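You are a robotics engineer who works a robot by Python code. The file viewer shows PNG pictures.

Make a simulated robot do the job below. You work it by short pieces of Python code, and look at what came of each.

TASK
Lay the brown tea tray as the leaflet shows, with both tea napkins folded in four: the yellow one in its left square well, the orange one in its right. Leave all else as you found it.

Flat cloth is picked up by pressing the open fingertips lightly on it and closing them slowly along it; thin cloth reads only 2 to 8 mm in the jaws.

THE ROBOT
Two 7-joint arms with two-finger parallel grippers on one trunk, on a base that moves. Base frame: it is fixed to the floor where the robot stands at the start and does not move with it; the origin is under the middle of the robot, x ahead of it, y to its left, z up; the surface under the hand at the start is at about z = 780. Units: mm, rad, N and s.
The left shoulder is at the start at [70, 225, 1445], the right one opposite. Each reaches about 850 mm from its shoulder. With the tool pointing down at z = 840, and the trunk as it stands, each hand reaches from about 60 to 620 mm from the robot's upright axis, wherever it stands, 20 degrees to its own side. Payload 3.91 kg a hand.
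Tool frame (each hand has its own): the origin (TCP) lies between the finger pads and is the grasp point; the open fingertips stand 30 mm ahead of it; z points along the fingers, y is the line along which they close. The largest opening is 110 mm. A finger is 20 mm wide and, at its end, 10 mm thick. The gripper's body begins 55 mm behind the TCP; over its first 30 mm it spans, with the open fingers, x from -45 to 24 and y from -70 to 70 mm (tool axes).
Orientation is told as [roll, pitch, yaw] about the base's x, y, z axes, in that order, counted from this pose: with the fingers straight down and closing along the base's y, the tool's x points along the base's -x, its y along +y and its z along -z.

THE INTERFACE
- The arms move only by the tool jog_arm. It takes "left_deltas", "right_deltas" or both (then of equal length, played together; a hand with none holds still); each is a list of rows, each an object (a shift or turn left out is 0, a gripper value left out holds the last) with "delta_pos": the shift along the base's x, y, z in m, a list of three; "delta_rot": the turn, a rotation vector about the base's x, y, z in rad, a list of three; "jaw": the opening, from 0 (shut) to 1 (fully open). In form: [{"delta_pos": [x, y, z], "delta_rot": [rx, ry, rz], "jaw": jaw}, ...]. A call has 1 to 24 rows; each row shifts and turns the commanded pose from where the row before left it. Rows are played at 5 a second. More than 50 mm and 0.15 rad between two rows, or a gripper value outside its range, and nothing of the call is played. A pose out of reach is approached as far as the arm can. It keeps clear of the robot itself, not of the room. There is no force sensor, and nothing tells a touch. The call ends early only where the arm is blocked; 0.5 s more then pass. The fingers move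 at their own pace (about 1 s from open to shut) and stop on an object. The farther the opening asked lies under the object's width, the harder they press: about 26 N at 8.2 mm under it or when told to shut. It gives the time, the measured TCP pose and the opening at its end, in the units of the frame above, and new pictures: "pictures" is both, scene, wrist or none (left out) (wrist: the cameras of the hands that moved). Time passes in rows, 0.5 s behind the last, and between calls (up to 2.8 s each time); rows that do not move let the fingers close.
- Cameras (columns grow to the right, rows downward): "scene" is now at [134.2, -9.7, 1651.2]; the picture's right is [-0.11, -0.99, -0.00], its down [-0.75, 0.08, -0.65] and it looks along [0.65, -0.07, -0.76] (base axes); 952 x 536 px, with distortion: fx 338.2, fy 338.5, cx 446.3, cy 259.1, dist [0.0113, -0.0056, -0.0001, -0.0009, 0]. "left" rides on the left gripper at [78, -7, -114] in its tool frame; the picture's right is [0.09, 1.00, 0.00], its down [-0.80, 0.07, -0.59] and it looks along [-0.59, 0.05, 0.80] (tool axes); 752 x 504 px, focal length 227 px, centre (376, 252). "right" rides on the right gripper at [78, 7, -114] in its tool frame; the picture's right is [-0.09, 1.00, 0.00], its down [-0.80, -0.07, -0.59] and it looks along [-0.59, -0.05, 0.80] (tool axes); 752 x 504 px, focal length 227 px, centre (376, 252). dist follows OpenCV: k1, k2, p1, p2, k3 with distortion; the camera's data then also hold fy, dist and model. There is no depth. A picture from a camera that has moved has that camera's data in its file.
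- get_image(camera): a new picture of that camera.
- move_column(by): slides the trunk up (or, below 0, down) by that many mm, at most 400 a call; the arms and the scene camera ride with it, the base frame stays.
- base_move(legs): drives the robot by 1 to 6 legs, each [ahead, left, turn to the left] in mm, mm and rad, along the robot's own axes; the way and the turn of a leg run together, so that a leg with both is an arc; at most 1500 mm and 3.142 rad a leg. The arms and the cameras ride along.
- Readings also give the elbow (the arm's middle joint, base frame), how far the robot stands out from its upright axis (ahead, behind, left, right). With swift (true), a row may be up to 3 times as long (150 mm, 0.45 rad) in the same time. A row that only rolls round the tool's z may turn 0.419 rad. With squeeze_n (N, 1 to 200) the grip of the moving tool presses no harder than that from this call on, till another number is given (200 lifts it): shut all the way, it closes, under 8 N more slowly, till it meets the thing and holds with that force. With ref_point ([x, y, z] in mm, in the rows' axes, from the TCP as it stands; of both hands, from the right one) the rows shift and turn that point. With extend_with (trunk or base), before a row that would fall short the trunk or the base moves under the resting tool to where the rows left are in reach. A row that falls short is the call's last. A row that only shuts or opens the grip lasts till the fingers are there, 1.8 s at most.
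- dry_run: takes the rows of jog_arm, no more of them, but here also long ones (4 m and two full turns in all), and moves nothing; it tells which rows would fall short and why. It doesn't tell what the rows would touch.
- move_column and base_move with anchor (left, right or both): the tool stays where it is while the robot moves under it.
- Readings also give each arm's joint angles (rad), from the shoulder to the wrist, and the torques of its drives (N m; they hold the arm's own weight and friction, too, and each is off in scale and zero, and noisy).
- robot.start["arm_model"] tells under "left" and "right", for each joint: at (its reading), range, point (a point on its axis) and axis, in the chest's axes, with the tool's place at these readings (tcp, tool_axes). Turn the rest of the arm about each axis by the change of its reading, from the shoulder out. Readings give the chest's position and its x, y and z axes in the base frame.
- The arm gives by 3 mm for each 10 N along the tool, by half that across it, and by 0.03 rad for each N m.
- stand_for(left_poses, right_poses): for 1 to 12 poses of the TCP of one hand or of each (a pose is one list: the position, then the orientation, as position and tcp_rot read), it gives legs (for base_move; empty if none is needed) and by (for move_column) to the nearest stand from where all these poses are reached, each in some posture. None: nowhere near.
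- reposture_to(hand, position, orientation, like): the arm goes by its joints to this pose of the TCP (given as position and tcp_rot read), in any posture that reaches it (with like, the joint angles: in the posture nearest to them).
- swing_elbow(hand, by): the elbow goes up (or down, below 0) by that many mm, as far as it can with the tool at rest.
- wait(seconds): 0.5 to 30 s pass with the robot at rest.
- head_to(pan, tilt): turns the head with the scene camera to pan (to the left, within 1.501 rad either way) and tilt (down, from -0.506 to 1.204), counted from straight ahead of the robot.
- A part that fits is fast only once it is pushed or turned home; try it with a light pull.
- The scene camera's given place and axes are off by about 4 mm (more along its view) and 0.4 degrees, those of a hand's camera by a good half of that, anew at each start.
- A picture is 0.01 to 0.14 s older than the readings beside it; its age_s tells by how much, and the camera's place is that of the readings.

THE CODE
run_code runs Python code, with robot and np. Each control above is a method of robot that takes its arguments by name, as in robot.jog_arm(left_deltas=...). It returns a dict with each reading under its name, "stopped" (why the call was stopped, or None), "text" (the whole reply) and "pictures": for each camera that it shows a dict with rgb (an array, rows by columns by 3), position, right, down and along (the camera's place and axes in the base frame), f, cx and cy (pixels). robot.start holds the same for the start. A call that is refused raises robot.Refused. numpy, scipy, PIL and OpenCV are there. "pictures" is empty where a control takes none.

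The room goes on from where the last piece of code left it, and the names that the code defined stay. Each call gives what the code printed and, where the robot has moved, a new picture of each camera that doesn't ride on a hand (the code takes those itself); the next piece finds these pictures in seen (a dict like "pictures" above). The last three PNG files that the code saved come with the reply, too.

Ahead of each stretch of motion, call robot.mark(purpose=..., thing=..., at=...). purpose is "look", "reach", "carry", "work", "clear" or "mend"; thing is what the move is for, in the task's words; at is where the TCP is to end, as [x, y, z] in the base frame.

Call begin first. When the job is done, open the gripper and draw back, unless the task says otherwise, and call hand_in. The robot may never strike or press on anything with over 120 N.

Request:
begin()

```text
The code runs in /workdir/runs/start0.
time: 0.0
left_position: [413.4, 162.3, 999.3]
left_tcp_rot: [-0.001, 0.001, 0.001]
left_finger_gap: 109.9
left_joint angles: [-0.108, -0.066, -0.052, 1.855, -0.387, -1.763, 0.426]
left_joint torques: [7.99, -1.25, -0.41, 8.1, -0.09, 0.15, -0.02]
left_elbow: [58.4, 201.2, 1146.5]
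right_position: [519.8, -206.6, 1346.5]
right_tcp_rot: [0.0, -0.001, 0.0]
right_finger_gap: 109.8
right_joint angles: [2.309, 0.565, -2.131, 1.569, -1.463, 0.602, 2.433]
right_joint torques: [16.05, -1.47, 6.94, -4.57, -0.15, -0.01, -0.22]
right_elbow: [269.5, -373.4, 1613.5]
trunk travel left (down, up): [-940.0, 0.0]
robot x, y, heading: [-0.8, 1.4, -0.003]
stands out: [572.0, 265.0, 283.0, 452.0]
chest position: [5.4, 0.4, 1444.1]
chest axes: [[1.0, 0.0, -0.0035], [0.0, 1.0, 0.0005], [0.0035, -0.0005, 1.0]]
head pan, tilt: [-0.11, 0.859]
at 0 s; pictures: scene
```

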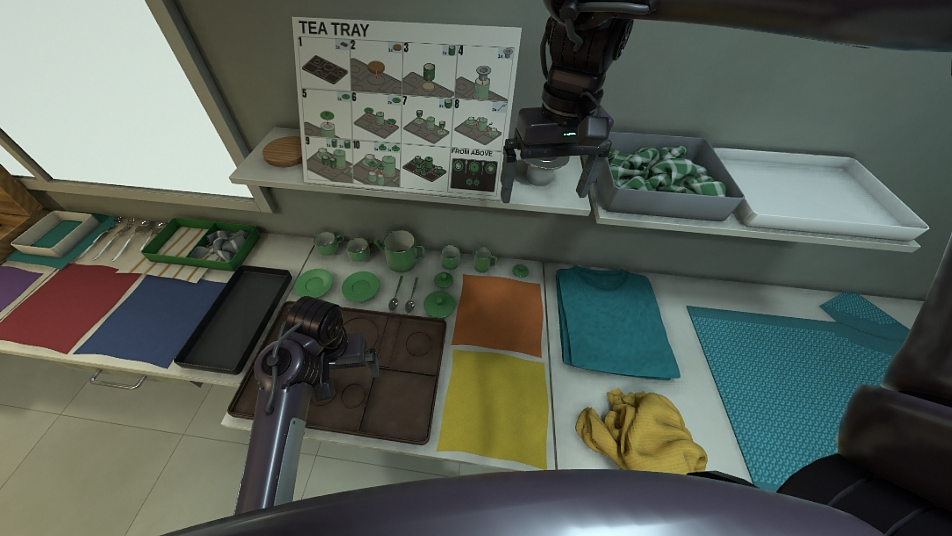

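```python
from PIL import Image
import cv2, json
print({k:(v if k not in('pictures',) else list(v.keys())) for k,v in robot.start.items()})
P={}
for c in ['scene','left','right']:
    r=robot.get_image(camera=c)
    print(r.keys())
    p=r['pictures'][c]; P[c]=p
    print({k:v for k,v in p.items() if k!='rgb'})
def save(p,name,box=None,s=1):
    im=Image.fromarray(p['rgb'] if isinstance(p,dict) else p)
    if box: im=im.crop(box)
    if s!=1: im=im.resize((int(im.width*s),int(im.height*s)),Image.LANCZOS)
    im.save(name)
save(P['scene'],'a.png',(280,5,530,210),5)
save(P['left'],'b.png',None,1.5)
save(P['right'],'c.png',None,1.5)
```

```text
{'stopped': None, 'text': 'time: 0.0\nleft_position: [413.4, 162.3, 999.3]\nleft_tcp_rot: [-0.001, 0.001, 0.001]\nleft_finger_gap: 109.9\nleft_joint angles: [-0.108, -0.066, -0.052, 1.855, -0.387, -1.763, 0.426]\nleft_joint torques: [7.99, -1.25, -0.41, 8.1, -0.09, 0.15, -0.02]\nleft_elbow: [58.4, 201.2, 1146.5]\nright_position: [519.8, -206.6, 1346.5]\nright_tcp_rot: [0.0, -0.001, 0.0]\nright_finger_gap: 109.8\nright_joint angles: [2.309, 0.565, -2.131, 1.569, -1.463, 0.602, 2.433]\nright_joint torques: [16.05, -1.47, 6.94, -4.57, -0.15, -0.01, -0.22]\nright_elbow: [269.5, -373.4, 1613.5]\ntrunk travel left (down, up): [-940.0, 0.0]\nrobot x, y, heading: [-0.8, 1.4, -0.003]\nstands out: [572.0, 265.0, 283.0, 452.0]\nchest position: [5.4, 0.4, 1444.1]\nchest axes: [[1.0, 0.0, -0.0035], [0.0, 1.0, 0.0005], [0.0035, -0.0005, 1.0]]\nhead pan, tilt: [-0.11, 0.859]', 'time': 0.0, 'left_position': [413.4, 162.3, 999.3], 'left_tcp_rot': [-0.001, 0.001, 0.001], 'left_finger_gap': 109.9, 'left_joint angles': [-0.108, -0.066, -0.052, 1.855, -0.387, -1.763, 0.426], 'left_joint torques': [7.99, -1.25, -0.41, 8.1, -0.09, 0.15, -0.02], 'left_elbow':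 [58.4, 201.2, 1146.5], 'right_position': [519.8, -206.6, 1346.5], 'right_tcp_rot': [0.0, -0.001, 0.0], 'right_finger_gap': 109.8, 'right_joint angles': [2.309, 0.565, -2.131, 1.569, -1.463, 0.602, 2.433], 'right_joint torques': [16.05, -1.47, 6.94, -4.57, -0.15, -0.01, -0.22], 'right_elbow': [269.5, -373.4, 1613.5], 'trunk travel left (down, up)': [-940.0, 0.0], 'robot x, y, heading': [-0.8, 1.4, -0.003], 'stands out': [572.0, 265.0, 283.0, 452.0], 'chest position': [5.4, 0.4, 1444.1], 'chest axes': [[1.0, 0.0, -0.0035], [0.0, 1.0, 0.0005], [0.0035, -0.0005, 1.0]], 'head pan, tilt': [-0.11, 0.859], 'pictures': ['scene', 'right', 'left'], 'arm_model': {'left': {'at': [-0.10734, -0.06667, -0.05271, 1.85476, -0.38764, -1.76226, 0.42638], 'range': [[-1.15192, 2.96706], [-0.40143, 2.56563], [-2.56563, 2.56563], [0.03491, 2.51327], [-1.46608, 1.46608], [-2.00713, 2.00713], [-3.00197, 3.00197]], 'point': [[64.9, 155.8, 0.3], [64.9, 225.8, 0.3], [55.6, 219.7, -89.0], [53.7, 204.6, -299.4], [337.4, 194.0, -267.1], [404.4, 163.5, -252.4], [404.7, 163.5, -307.4]], 'axis': [[0.0, -1.0, 0.0005], [0.9946, -0.0001, -0.1037], [0.1034, 0.0672, 0.9924], [-0.0455, -0.9964, 0.0722], [-0.1791, 0.0792, 0.9806], [-0.4136, -0.9105, -0.002], [-0.006, 0.0005, 1.0]], 'slides': [False, False, False, False, False, False, False], 'tcp': [405.5, 163.4, -442.4], 'tool_axes': [[-1.0, 0.0, -0.006], [0.0, 1.0, -0.0005], [0.006, -0.0005, -1.0]]}, 'right': {'at': [2.30837, 0.56514, -2.1314, 1.56975, -1.46171, 0.60214, 2.43299], 'range': [[-1.15192, 2.96706], [-0.40143, 2.56563], [-2.56563, 2.56563], [0.03491, 2.51327], [-1.46608, 1.46608], [-2.00713, 2.00713], [-3.00197, 3.00197]], 'point': [[64.9, -154.2, 0.5], [64.9, -224.2, 0.5], [121.0, -272.4, 51.9], [265.7, -370.5, 170.0], [476.0, -177.5, 156.9], [508.6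, -205.2, 95.3], [508.9, -205.2, 40.3]], 'axis': [[0.0, -1.0, 0.0005], [0.6751, -0.0004, -0.7377], [0.623, -0.5352, 0.5704], [-0.3618, 0.4494, 0.8168], [0.6222, -0.536, 0.5705], [0.6507, 0.7593, 0.0036], [0.0062, -0.0005, -1.0]], 'slides': [False, False, False, False, False, False, False], 'tcp': [509.8, -205.3, -94.7], 'tool_axes': [[-1.0, -0.0001, -0.0062], [-0.0001, 1.0, -0.0006], [0.0062, -0.0005, -1.0]]}}}
dict_keys(['stopped', 'text', 'taken', 'pictures'])
{'position': array([ 134.2,   -9.7, 1651.2]), 'right': array([-1.106e-01, -9.939e-01, -1.000e-04]), 'down': array([-0.7549,  0.0841, -0.6504]), 'along': array([ 0.6464, -0.0718, -0.7596]), 'f': 338.2, 'cx': 446.3, 'cy': 259.1, 'fy': 338.5, 'dist': array([ 0.0113, -0.0056, -0.0001, -0.0009,  0.    ]), 'model': 'radial', 'age_s': 0.038}
dict_keys(['stopped', 'text', 'taken', 'pictures'])
{'position': array([ 335.7,  154.8, 1114.5]), 'right': array([-8.820e-02,  9.961e-01,  2.000e-04]), 'down': array([0.8016, 0.0708, 0.5936]), 'along': array([ 0.5913,  0.0526, -0.8047]), 'f': 227.1, 'cx': 376.0, 'cy': 252.0, 'age_s': 0.042}
dict_keys(['stopped', 'text', 'taken', 'pictures'])
{'position': array([ 441.9, -201.3, 1461.6]), 'right': array([ 0.0893,  0.996 , -0.0014]), 'down': array([ 0.8009, -0.0709,  0.5947]), 'along': array([ 0.5922, -0.0542, -0.804 ]), 'f': 227.1, 'cx': 376.0, 'cy': 252.0, 'age_s': 0.047}
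at 0 s; pictures: a.png, b.png, c.png
```

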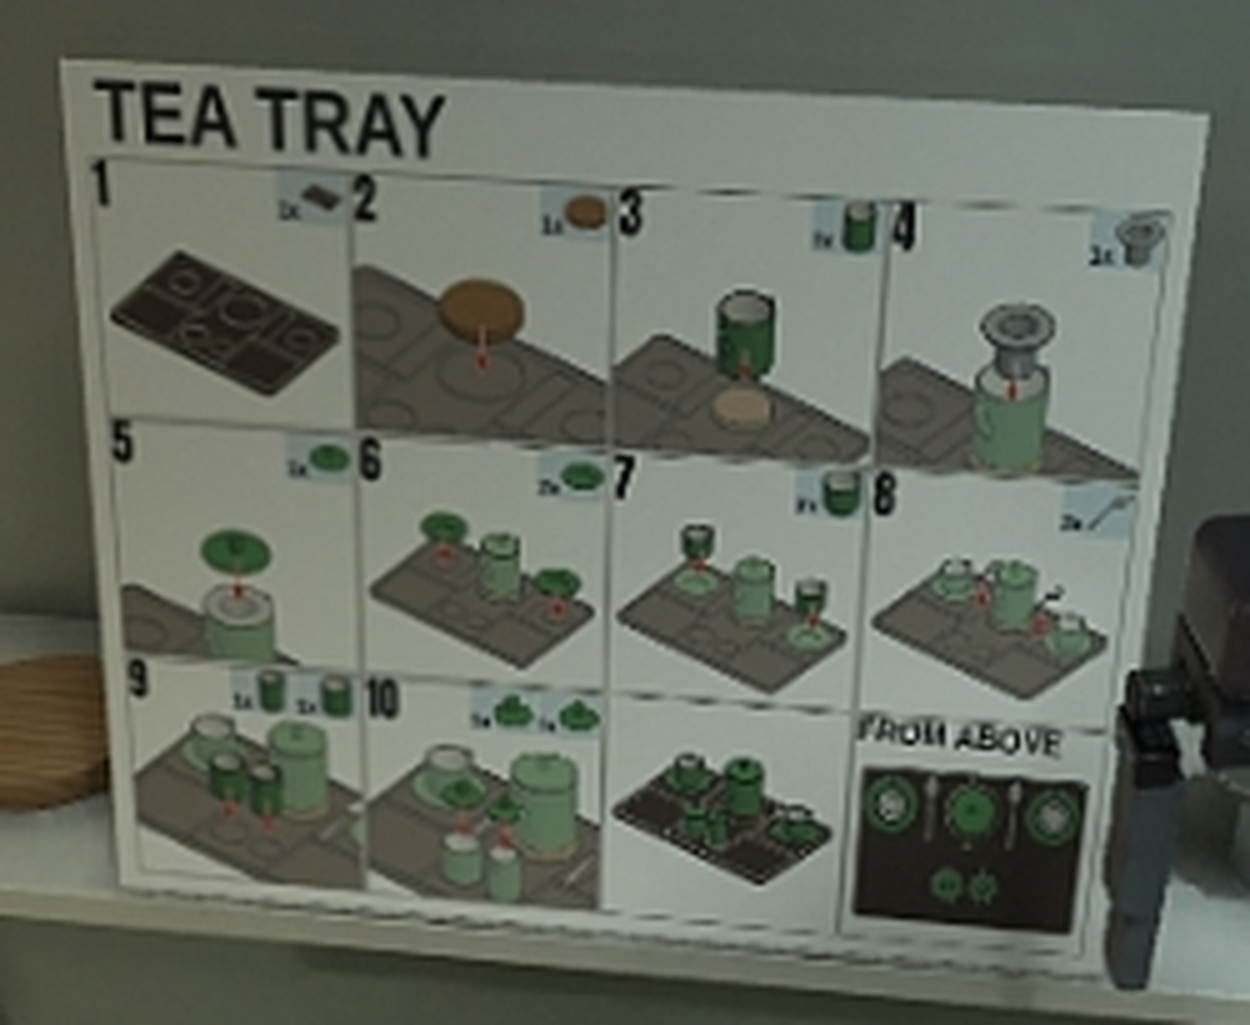

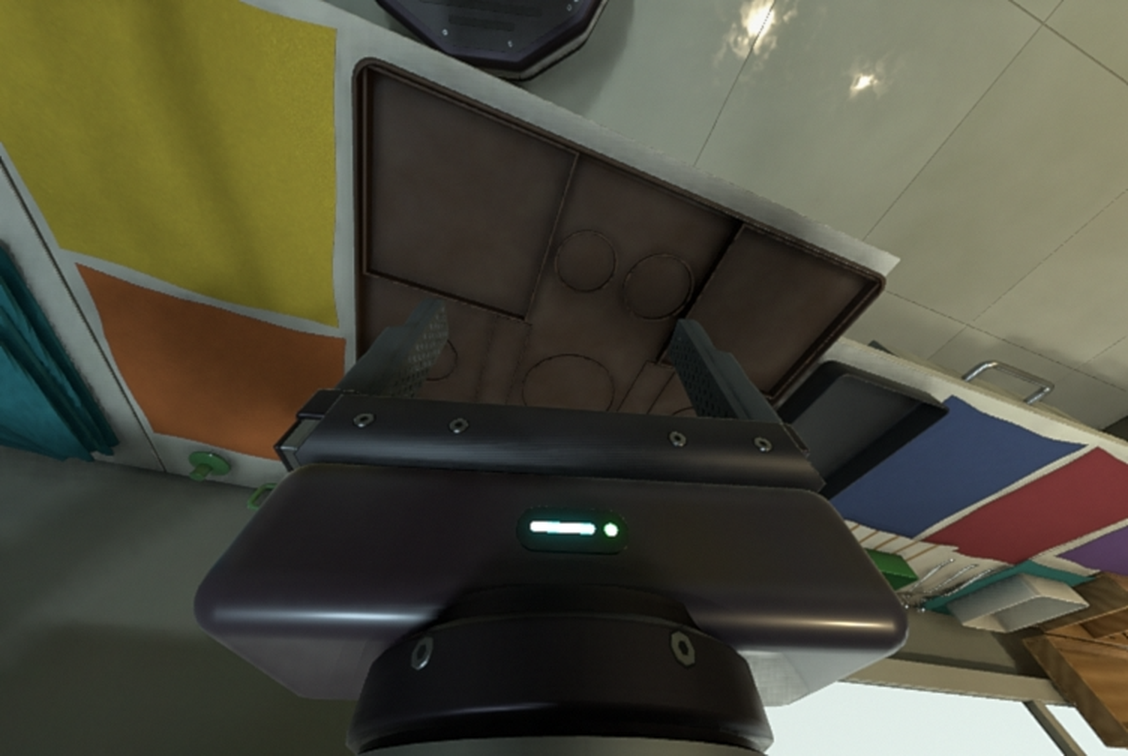

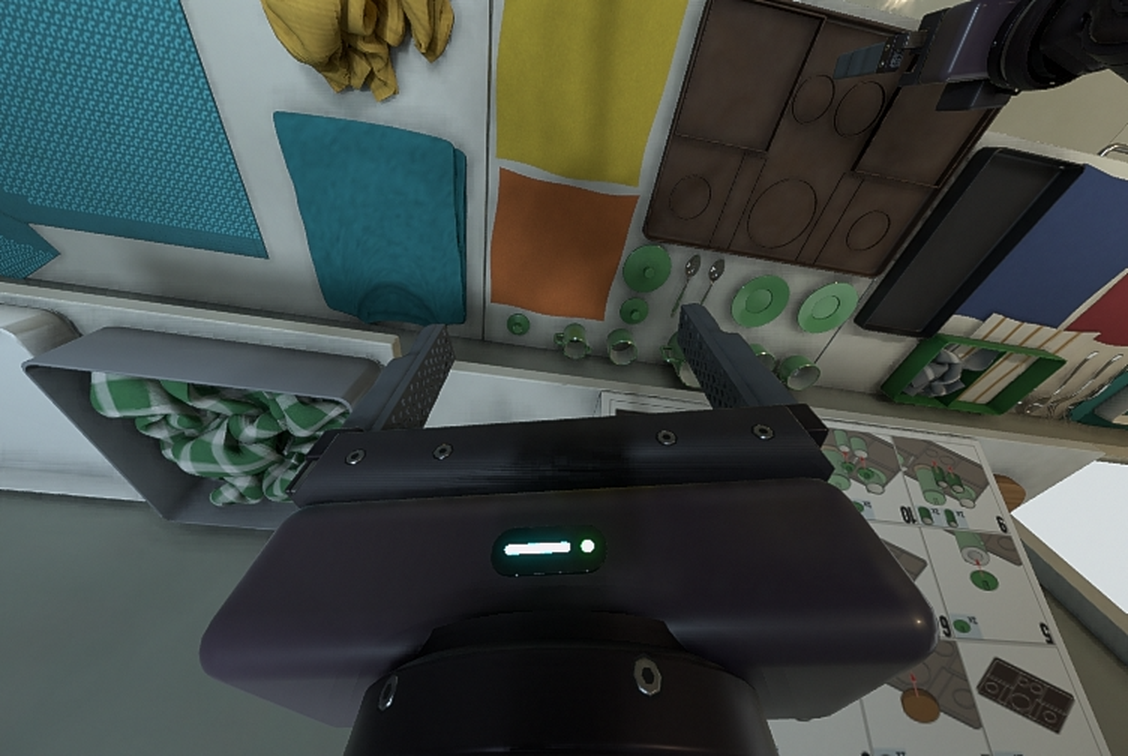

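```python
save(P['scene'],'a.png',(280,215,560,345),5)
save(P['scene'],'b.png',(210,260,580,490),4)
save(P['right'],'c.png',(300,0,680,280),4)
```

```text
at 0 s; pictures: a.png, b.png, c.png
```

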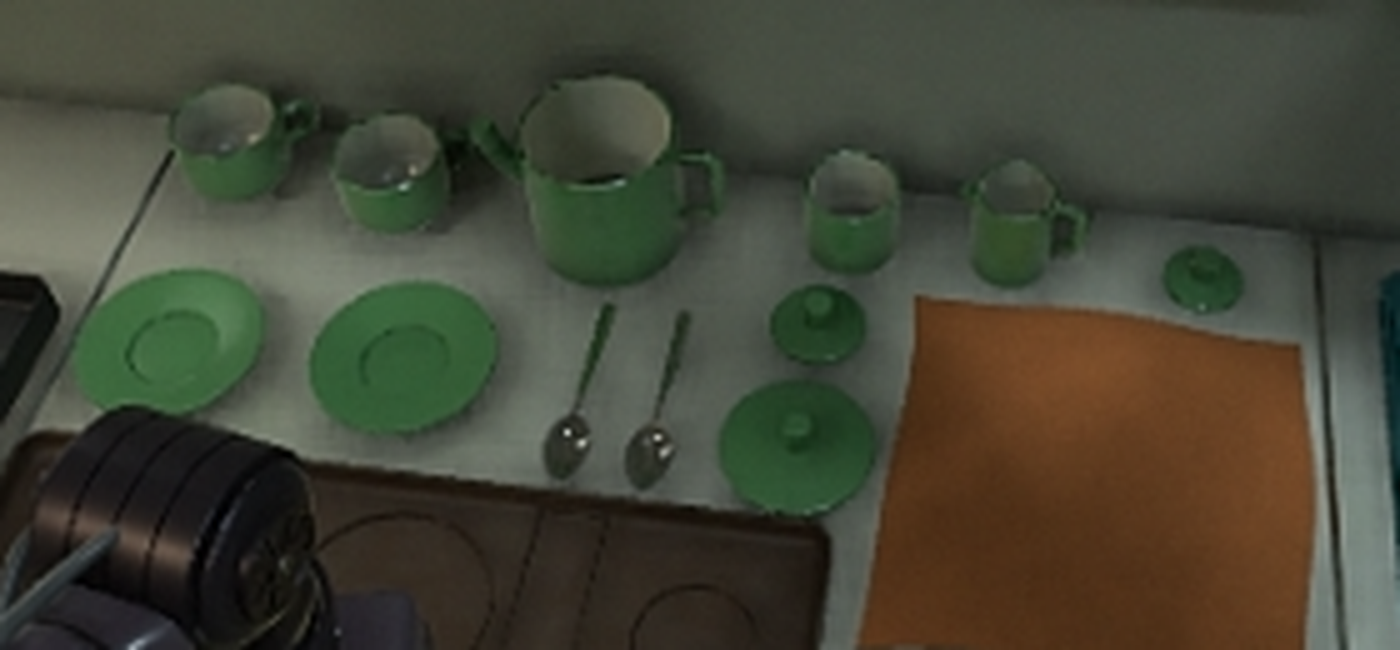

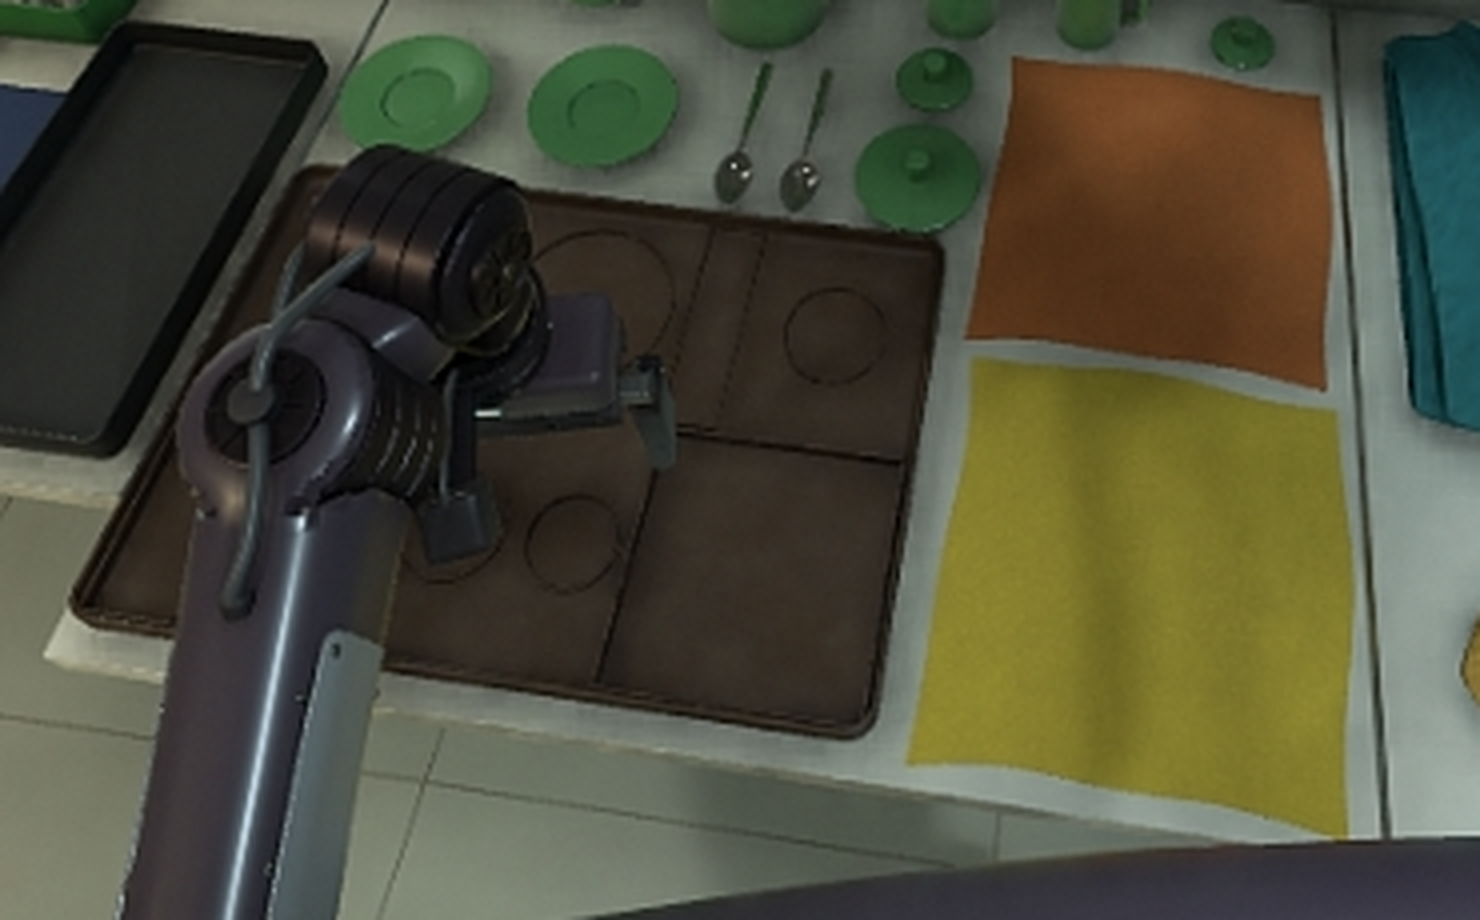

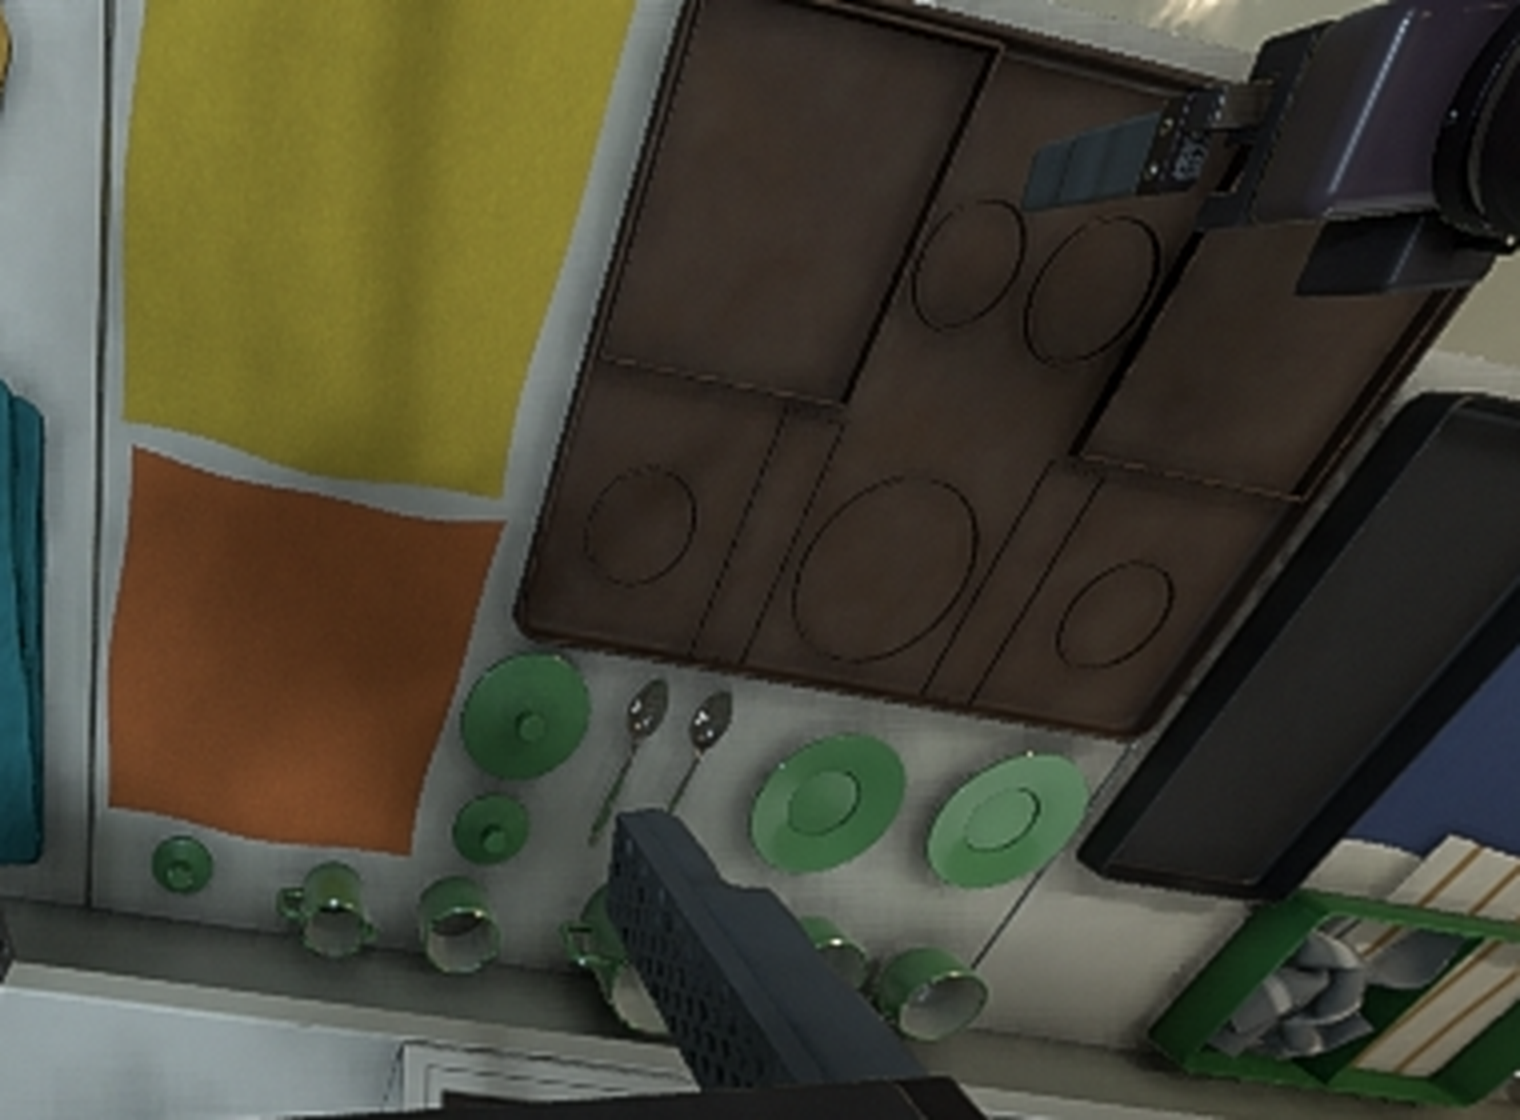

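```python
from scipy.spatial.transform import Rotation as Rot
from scipy.optimize import least_squares
from PIL import ImageDraw
def camK(p):
    return np.array([[p['f'],0,p['cx']],[0,p.get('fy',p['f']),p['cy']],[0,0,1.]]), np.array(p.get('dist',np.zeros(5)),float)
def camR(p):
    R=np.array([p['right'],p['down'],p['along']],float)
    U,S,Vt=np.linalg.svd(R); return U@Vt
def ray(p,uv):
    K,d=camK(p)
    n=cv2.undistortPoints(np.array(uv,float).reshape(-1,1,2),K,d).reshape(-1,2)
    v=np.c_[n,np.ones(len(n))]@camR(p)
    v/=np.linalg.norm(v,axis=1)[:,None]
    return v if np.ndim(uv)>1 else v[0]
def onz(p,uv,z):
    v=ray(p,uv); o=np.array(p['position'],float)
    t=(z-o[2])/v[...,2]
    return o+v*(t[...,None] if np.ndim(t) else t)
def proj(p,X):
    X=np.array(X,float); sh=X.shape[:-1]
    K,d=camK(p)
    c=(X.reshape(-1,3)-p['position'])@camR(p).T
    z=np.maximum(c[:,2],1e-3)
    x=c[:,0]/z;y=c[:,1]/z; r2=x*x+y*y
    r2c=np.minimum(r2,4)
    k=1+d[0]*r2c+d[1]*r2c**2+d[4]*r2c**3
    xd=x*k+2*d[2]*x*y+d[3]*(r2+2*x*x); yd=y*k+d[2]*(r2+2*y*y)+2*d[3]*x*y
    return np.c_[K[0,0]*xd+K[0,2],K[1,1]*yd+K[1,2]].reshape(sh+(2,))
def tri(*obs):
    A=np.zeros((3,3));b=np.zeros(3)
    for p,uv in obs:
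        v=ray(p,uv);M=np.eye(3)-np.outer(v,v);A+=M;b+=M@p['position']
    X=np.linalg.solve(A,b)
    return X.round(1),[np.round(proj(p,X)-uv,1) for p,uv in obs]
def topview(p,name,z,xr,yr,s=2,grid=50,gain=1.0,ret=False):
    # image: up=+x, left=+y
    xs=np.arange(xr[1],xr[0],-1/s); ys=np.arange(yr[1],yr[0],-1/s)
    Y,X=np.meshgrid(ys,xs)
    uv=proj(p,np.stack([X,Y,np.full_like(X,z)],-1)).astype(np.float32)
    im=cv2.remap(p['rgb'],uv[...,0],uv[...,1],cv2.INTER_CUBIC)
    im=np.clip(im.astype(float)*gain,0,255).astype(np.uint8)
    if ret: return im
    I=Image.fromarray(im);D=ImageDraw.Draw(I,'RGBA')
    if grid:
        for x in range(int(np.ceil(xr[0]/grid))*grid,int(xr[1])+1,grid):
            r=(xr[1]-x)*s;D.line([(0,r),(I.width,r)],fill=(255,255,255,50));D.text((2,r),str(x),fill=(255,255,0))
        for y in range(int(np.ceil(yr[0]/grid))*grid,int(yr[1])+1,grid):
            c=(yr[1]-y)*s;D.line([(c,0),(c,I.height)],fill=(255,255,255,50));D.text((c+2,2),str(y),fill=(0,255,255))
    I.save(name)
S0=P['scene'];L0=P['left'];R0=P['right']
def A(u,v,x0,y0,s): return (x0+(u+.5)/s-.5,y0+(v+.5)/s-.5)
# triangulate napkin corners
for n,a,b in [('or near-left',A(967,338,210,260,4),A(505,521,300,0,4)),('or near-right',A(1326,390,210,260,4),A(134,446,300,0,4)),('or far-left',A(1013,58,210,260,4),A(410,855,300,0,4)),('or far-right',A(1319,97,210,260,4),A(109,806,300,0,4)),('ye far-left',A(973,358,210,260,4),A(501,498,300,0,4)),('ye far right',A(1337,410,210,260,4),A(124,421,300,0,4))]:
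    print(n,tri((S0,a),(R0,b)))
print(tri((S0,A(967,338,210,260,4)),(R0,A(505,521,300,0,4)),(L0,A(346,339,0,0,1.5))))
print(tri((S0,A(1326,390,210,260,4)),(R0,A(134,446,300,0,4)),(L0,A(76,264,0,0,1.5))))
print(tri((S0,A(907,764,210,260,4)),(L0,A(336,29,0,0,1.5))))
topview(S0,'a.png',780,(200,900),(-300,550),1.7,gain=1.4)
topview(R0,'b.png',780,(200,900),(-300,550),1.7,gain=1.4)
topview(L0,'c.png',780,(200,900),(-300,550),1.7,gain=1.4)
```

```text
or near-left (array([553.6, -75.5, 792.1]), [array([1.9, 1.3]), array([1.9, 1.5])])
or near-right (array([ 488.8, -308. ,  799.5]), [array([2.2, 0.6]), array([2.3, 1. ])])
or far-left (array([ 796.1, -142.3,  784.4]), [array([1.6, 1.3]), array([1.5, 1.3])])
or far-right (array([ 724.3, -374.9,  797.2]), [array([2.3, 0.6]), array([2.2, 0.8])])
ye far-left (array([540.5, -78.1, 788.5]), [array([1.9, 1.2]), array([1.9, 1.4])])
ye far right (array([ 475.4, -311.8,  797.5]), [array([2.2, 0.6]), array([2.3, 1. ])])
(array([555.4, -75. , 778.3]), [array([1.5, 3. ]), array([1.1, 1.3]), array([0.3, 3. ])])
(array([ 490.2, -312.1,  781.7]), [array([2.1, 2.8]), array([1.8, 1.1]), array([0.5, 3.7])])
(array([300.5,  -3.9, 794. ]), [array([-0.9,  2.1]), array([-1.8,  4.8])])
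at 0 s; pictures: a.png, b.png, c.png
```

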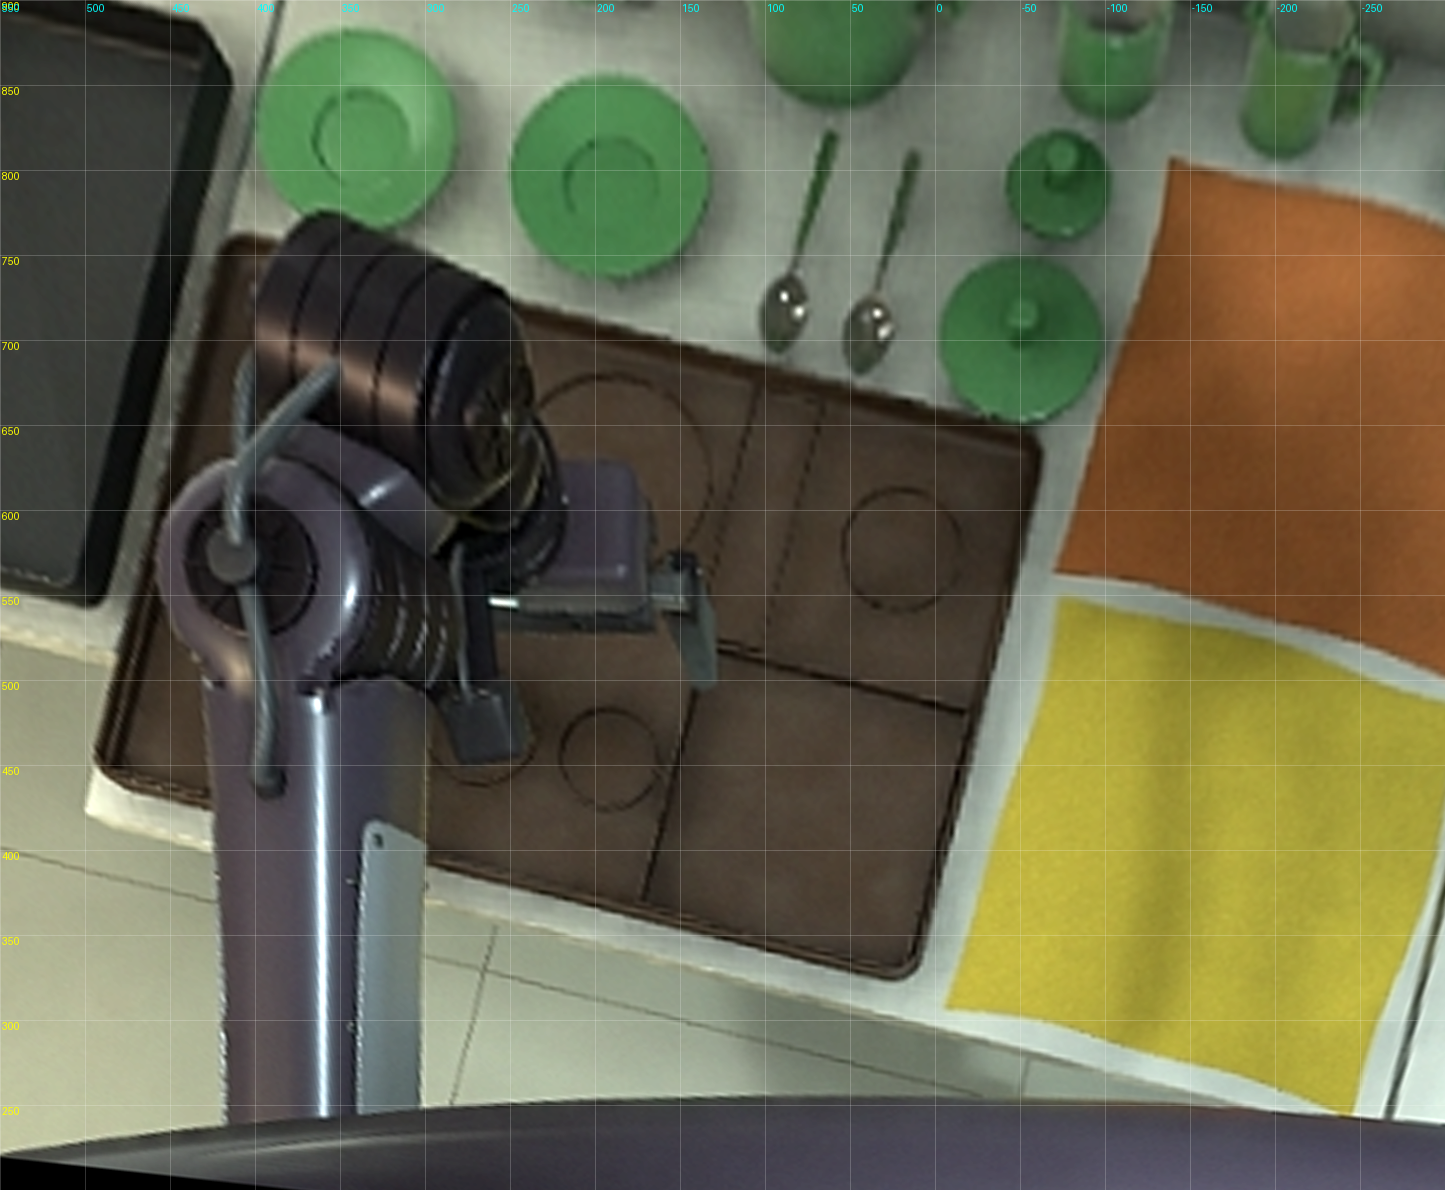

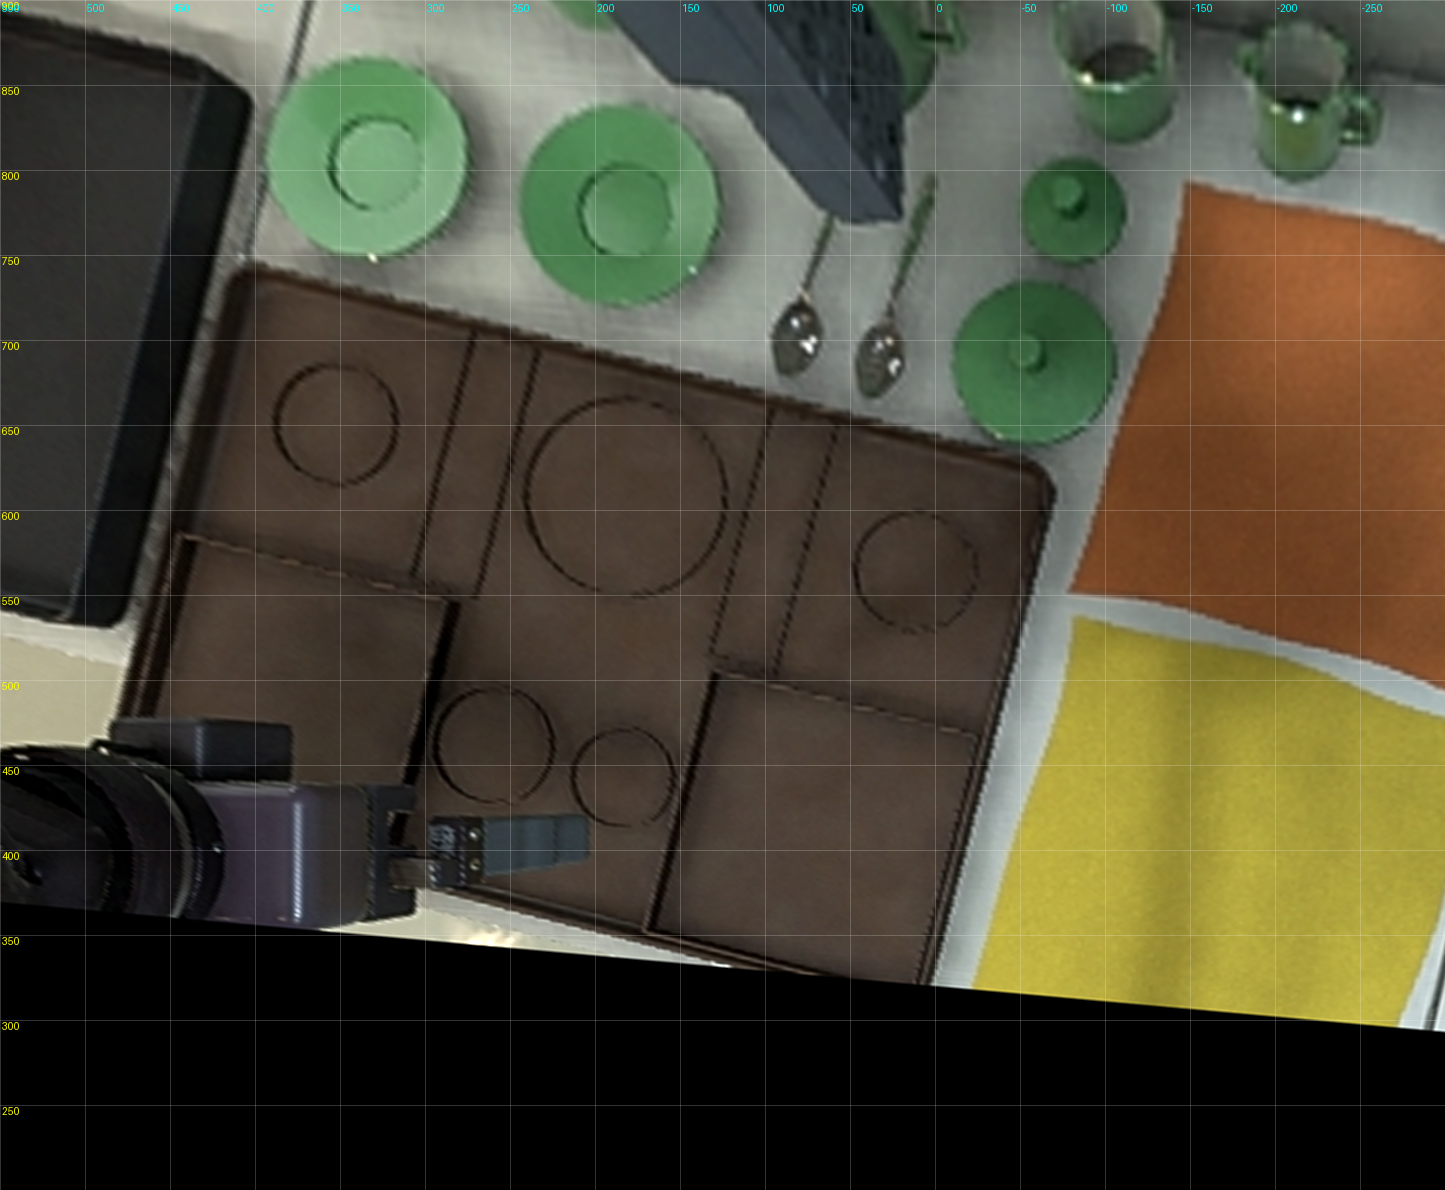

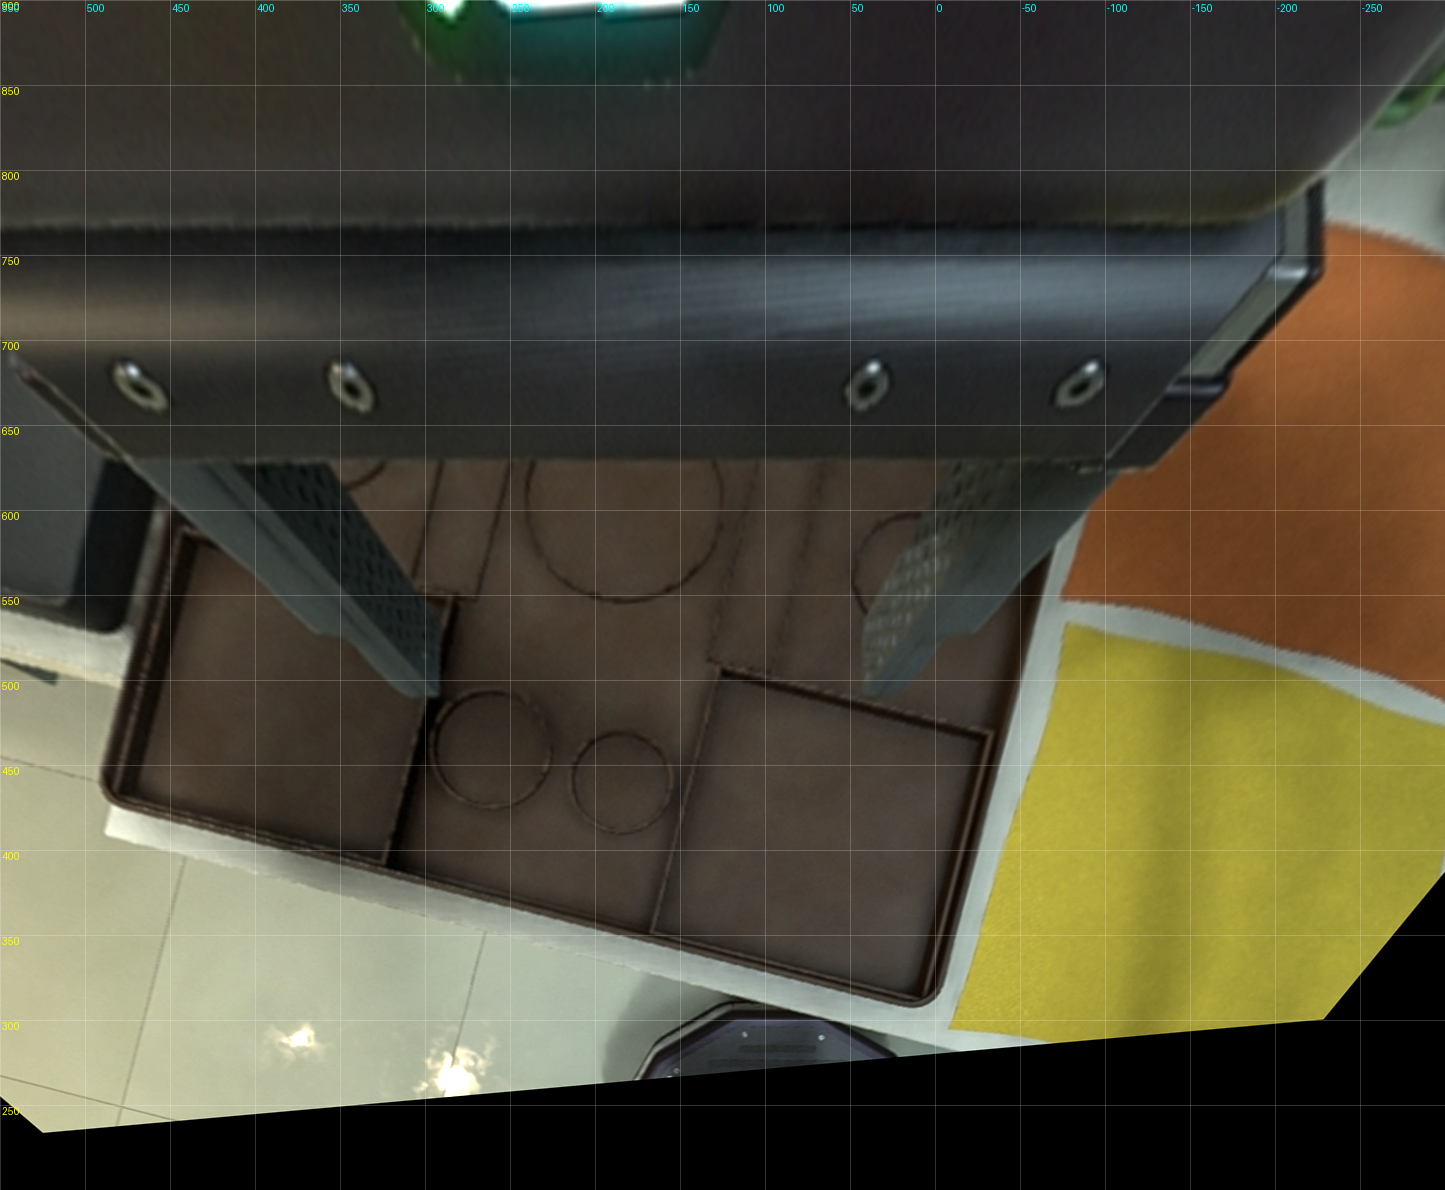

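```python
def avg_img(cam,n=6):
    ps=[robot.get_image(camera=cam)['pictures'][cam] for i in range(n)]
    p=dict(ps[-1]); p['rgb']=np.clip(np.mean([q['rgb'].astype(float) for q in ps],0)+.5,0,255).astype(np.uint8); return p
S0=avg_img('scene');R0=avg_img('right');L0=avg_img('left')
def gain(p,g): 
    q=dict(p); q['rgb']=np.clip(p['rgb'].astype(float)*g,0,255).astype(np.uint8); return q
save(gain(S0,1.3),'a.png',(220,100,640,240),3.5)
save(gain(R0,1.3),'b.png',(200,200,752,504),2.7)
save(gain(S0,1.5),'c.png',(395,135,505,200),13)
```

```text
at 0 s; pictures: a.png, b.png, c.png
```

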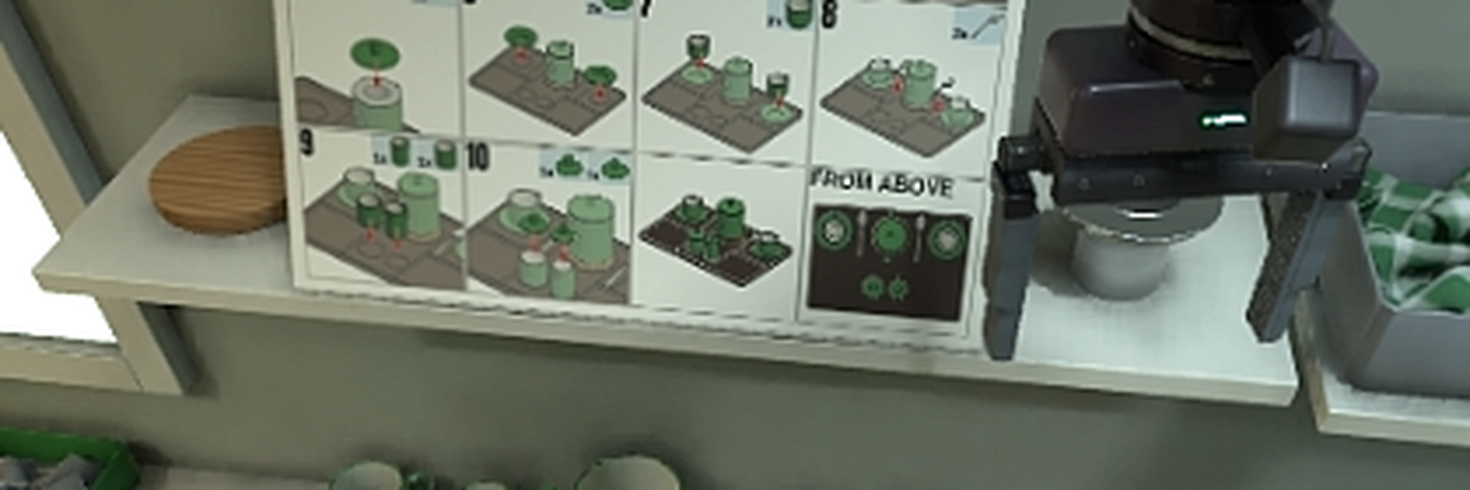

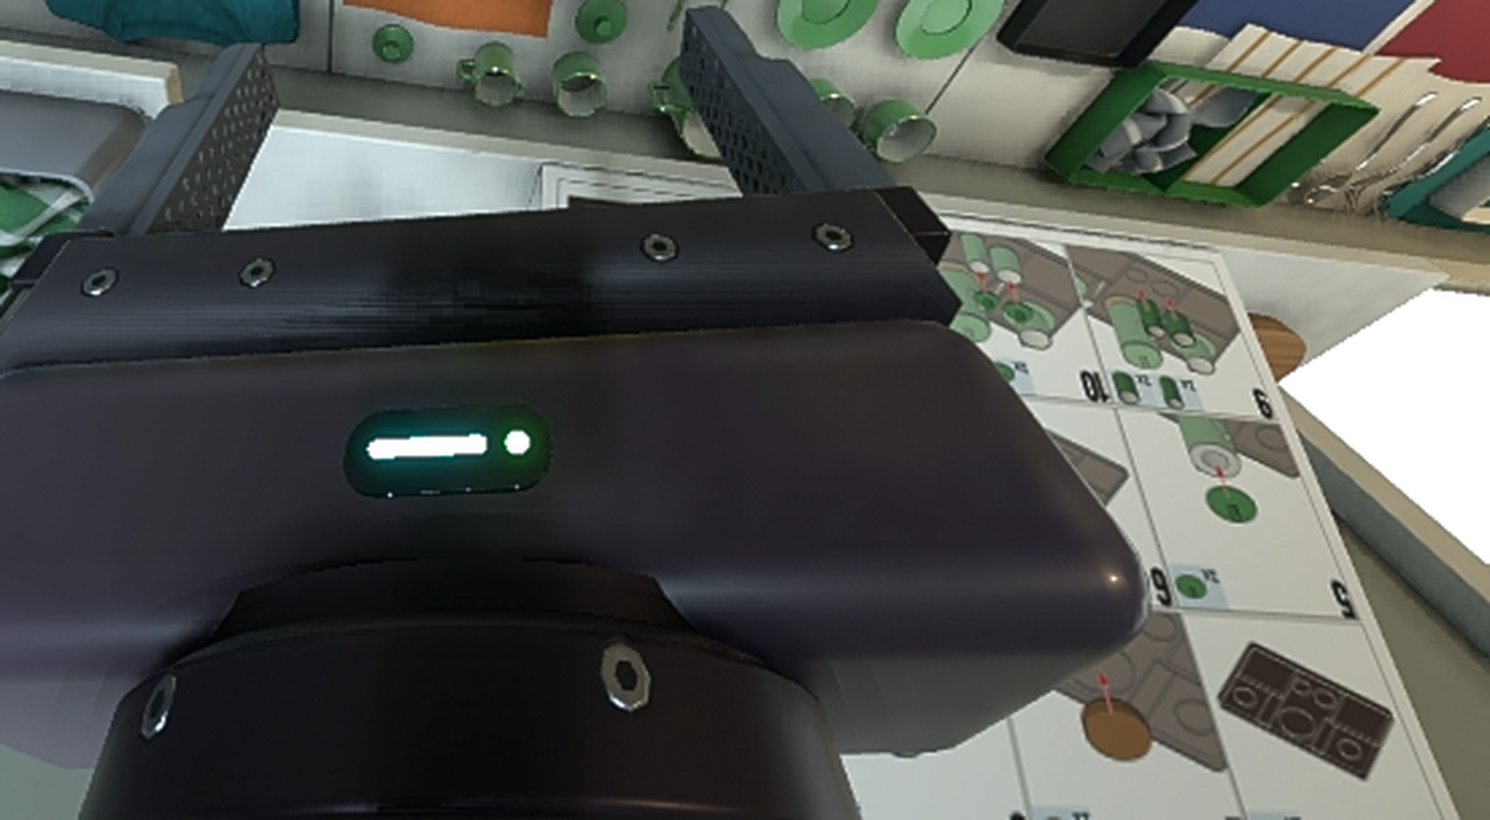

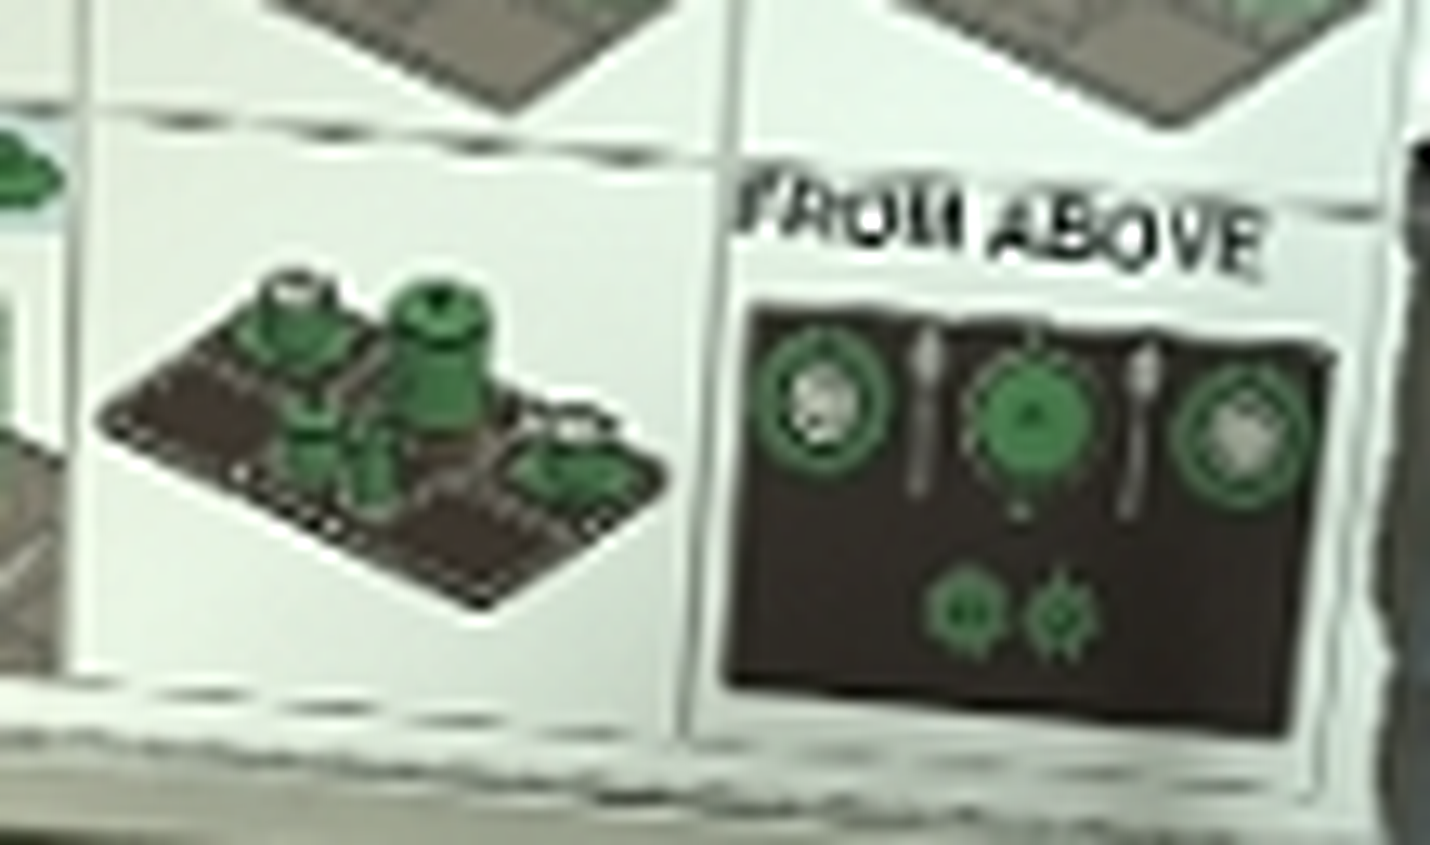

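```python
a=lambda u,v:A(u,v,220,100,3.5); b=lambda u,v:A(u,v,200,200,2.7)
print('shelf front-left top',tri((S0,a(34,272)),(R0,b(1447,278))))
print('leaflet BL',tri((S0,a(294,287)),(R0,b(1220,251))))
print('leaflet BR',tri((S0,a(988,355)),(R0,b(541,166))))
print('shelf2 front-left top',tri((S0,a(1327,415)),(R0,b(176,76))))
s5=lambda u,v:A(u,v,280,5,5)
print('panel1 tray corner',tri((S0,s5(110,318)),(R0,b(1393,718))),tri((S0,s5(275,396)),(R0,b(1254,642))))
print('trivet 2',tri((S0,s5(481,311)),(R0,b(1118,731))))
c=lambda u,v:A(u,v,280,215,5)
print('wall seam',tri((S0,c(1315,235)),(R0,b(329,72))))
TH=np.radians(-13.8)
eu=np.array([np.cos(TH),np.sin(TH),0]);ev=np.array([-np.sin(TH),np.cos(TH),0]);ez=np.array([0,0,1.])
def toC(X): X=np.array(X,float); return np.stack([X@eu,X@ev,X[...,2]],-1)
def toB(U): U=np.array(U,float); return U[...,0:1]*eu+U[...,1:2]*ev+U[...,2:3]*ez
for X in [tri((S0,a(34,272)),(R0,b(1447,278)))[0],tri((S0,a(294,287)),(R0,b(1220,251)))[0],tri((S0,a(988,355)),(R0,b(541,166)))[0],tri((S0,c(1315,235)),(R0,b(329,72)))[0],tri((S0,s5(481,311)),(R0,b(1118,731)))[0]]:
    print(toC(X).round())
import inspect
print([m for m in dir(robot) if not m.startswith('_')])
```

```text
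shelf front-left top (array([ 804.5,  395.4, 1197.5]), [array([0.4, 1.4]), array([1.1, 1.7])])
leaflet BL (array([ 760.9,  227.5, 1203. ]), [array([0.6, 2.1]), array([1.6, 2.7])])
leaflet BR (array([ 656.1, -183.7, 1201.7]), [array([0.8, 1.1]), array([1.1, 1.5])])
shelf2 front-left top (array([ 573.1, -350. , 1216.6]), [array([ 1.2, -0.2]), array([ 1.8, -0. ])])
panel1 tray corner (array([ 864.6,  189.2, 1392.1]), [array([-0. ,  0.6]), array([0.4, 1.1])]) (array([ 833.4,  128.9, 1371.9]), [array([-0. ,  1.5]), array([0.8, 2.5])])
trivet 2 (array([ 834.3,   46.1, 1399.9]), [array([-0.1,  0.8]), array([0.3, 1.4])])
wall seam (array([ 813. , -412.9,  795.3]), [array([2.3, 0.6]), array([2.2, 0.8])])
[ 687.  576. 1198.]
[ 685.  402. 1203.]
[ 681.  -22. 1202.]
[ 888. -207.  795.]
[ 799.  244. 1400.]
['Refused', 'start']
at 0 s; pictures: none, as the robot has not moved
```

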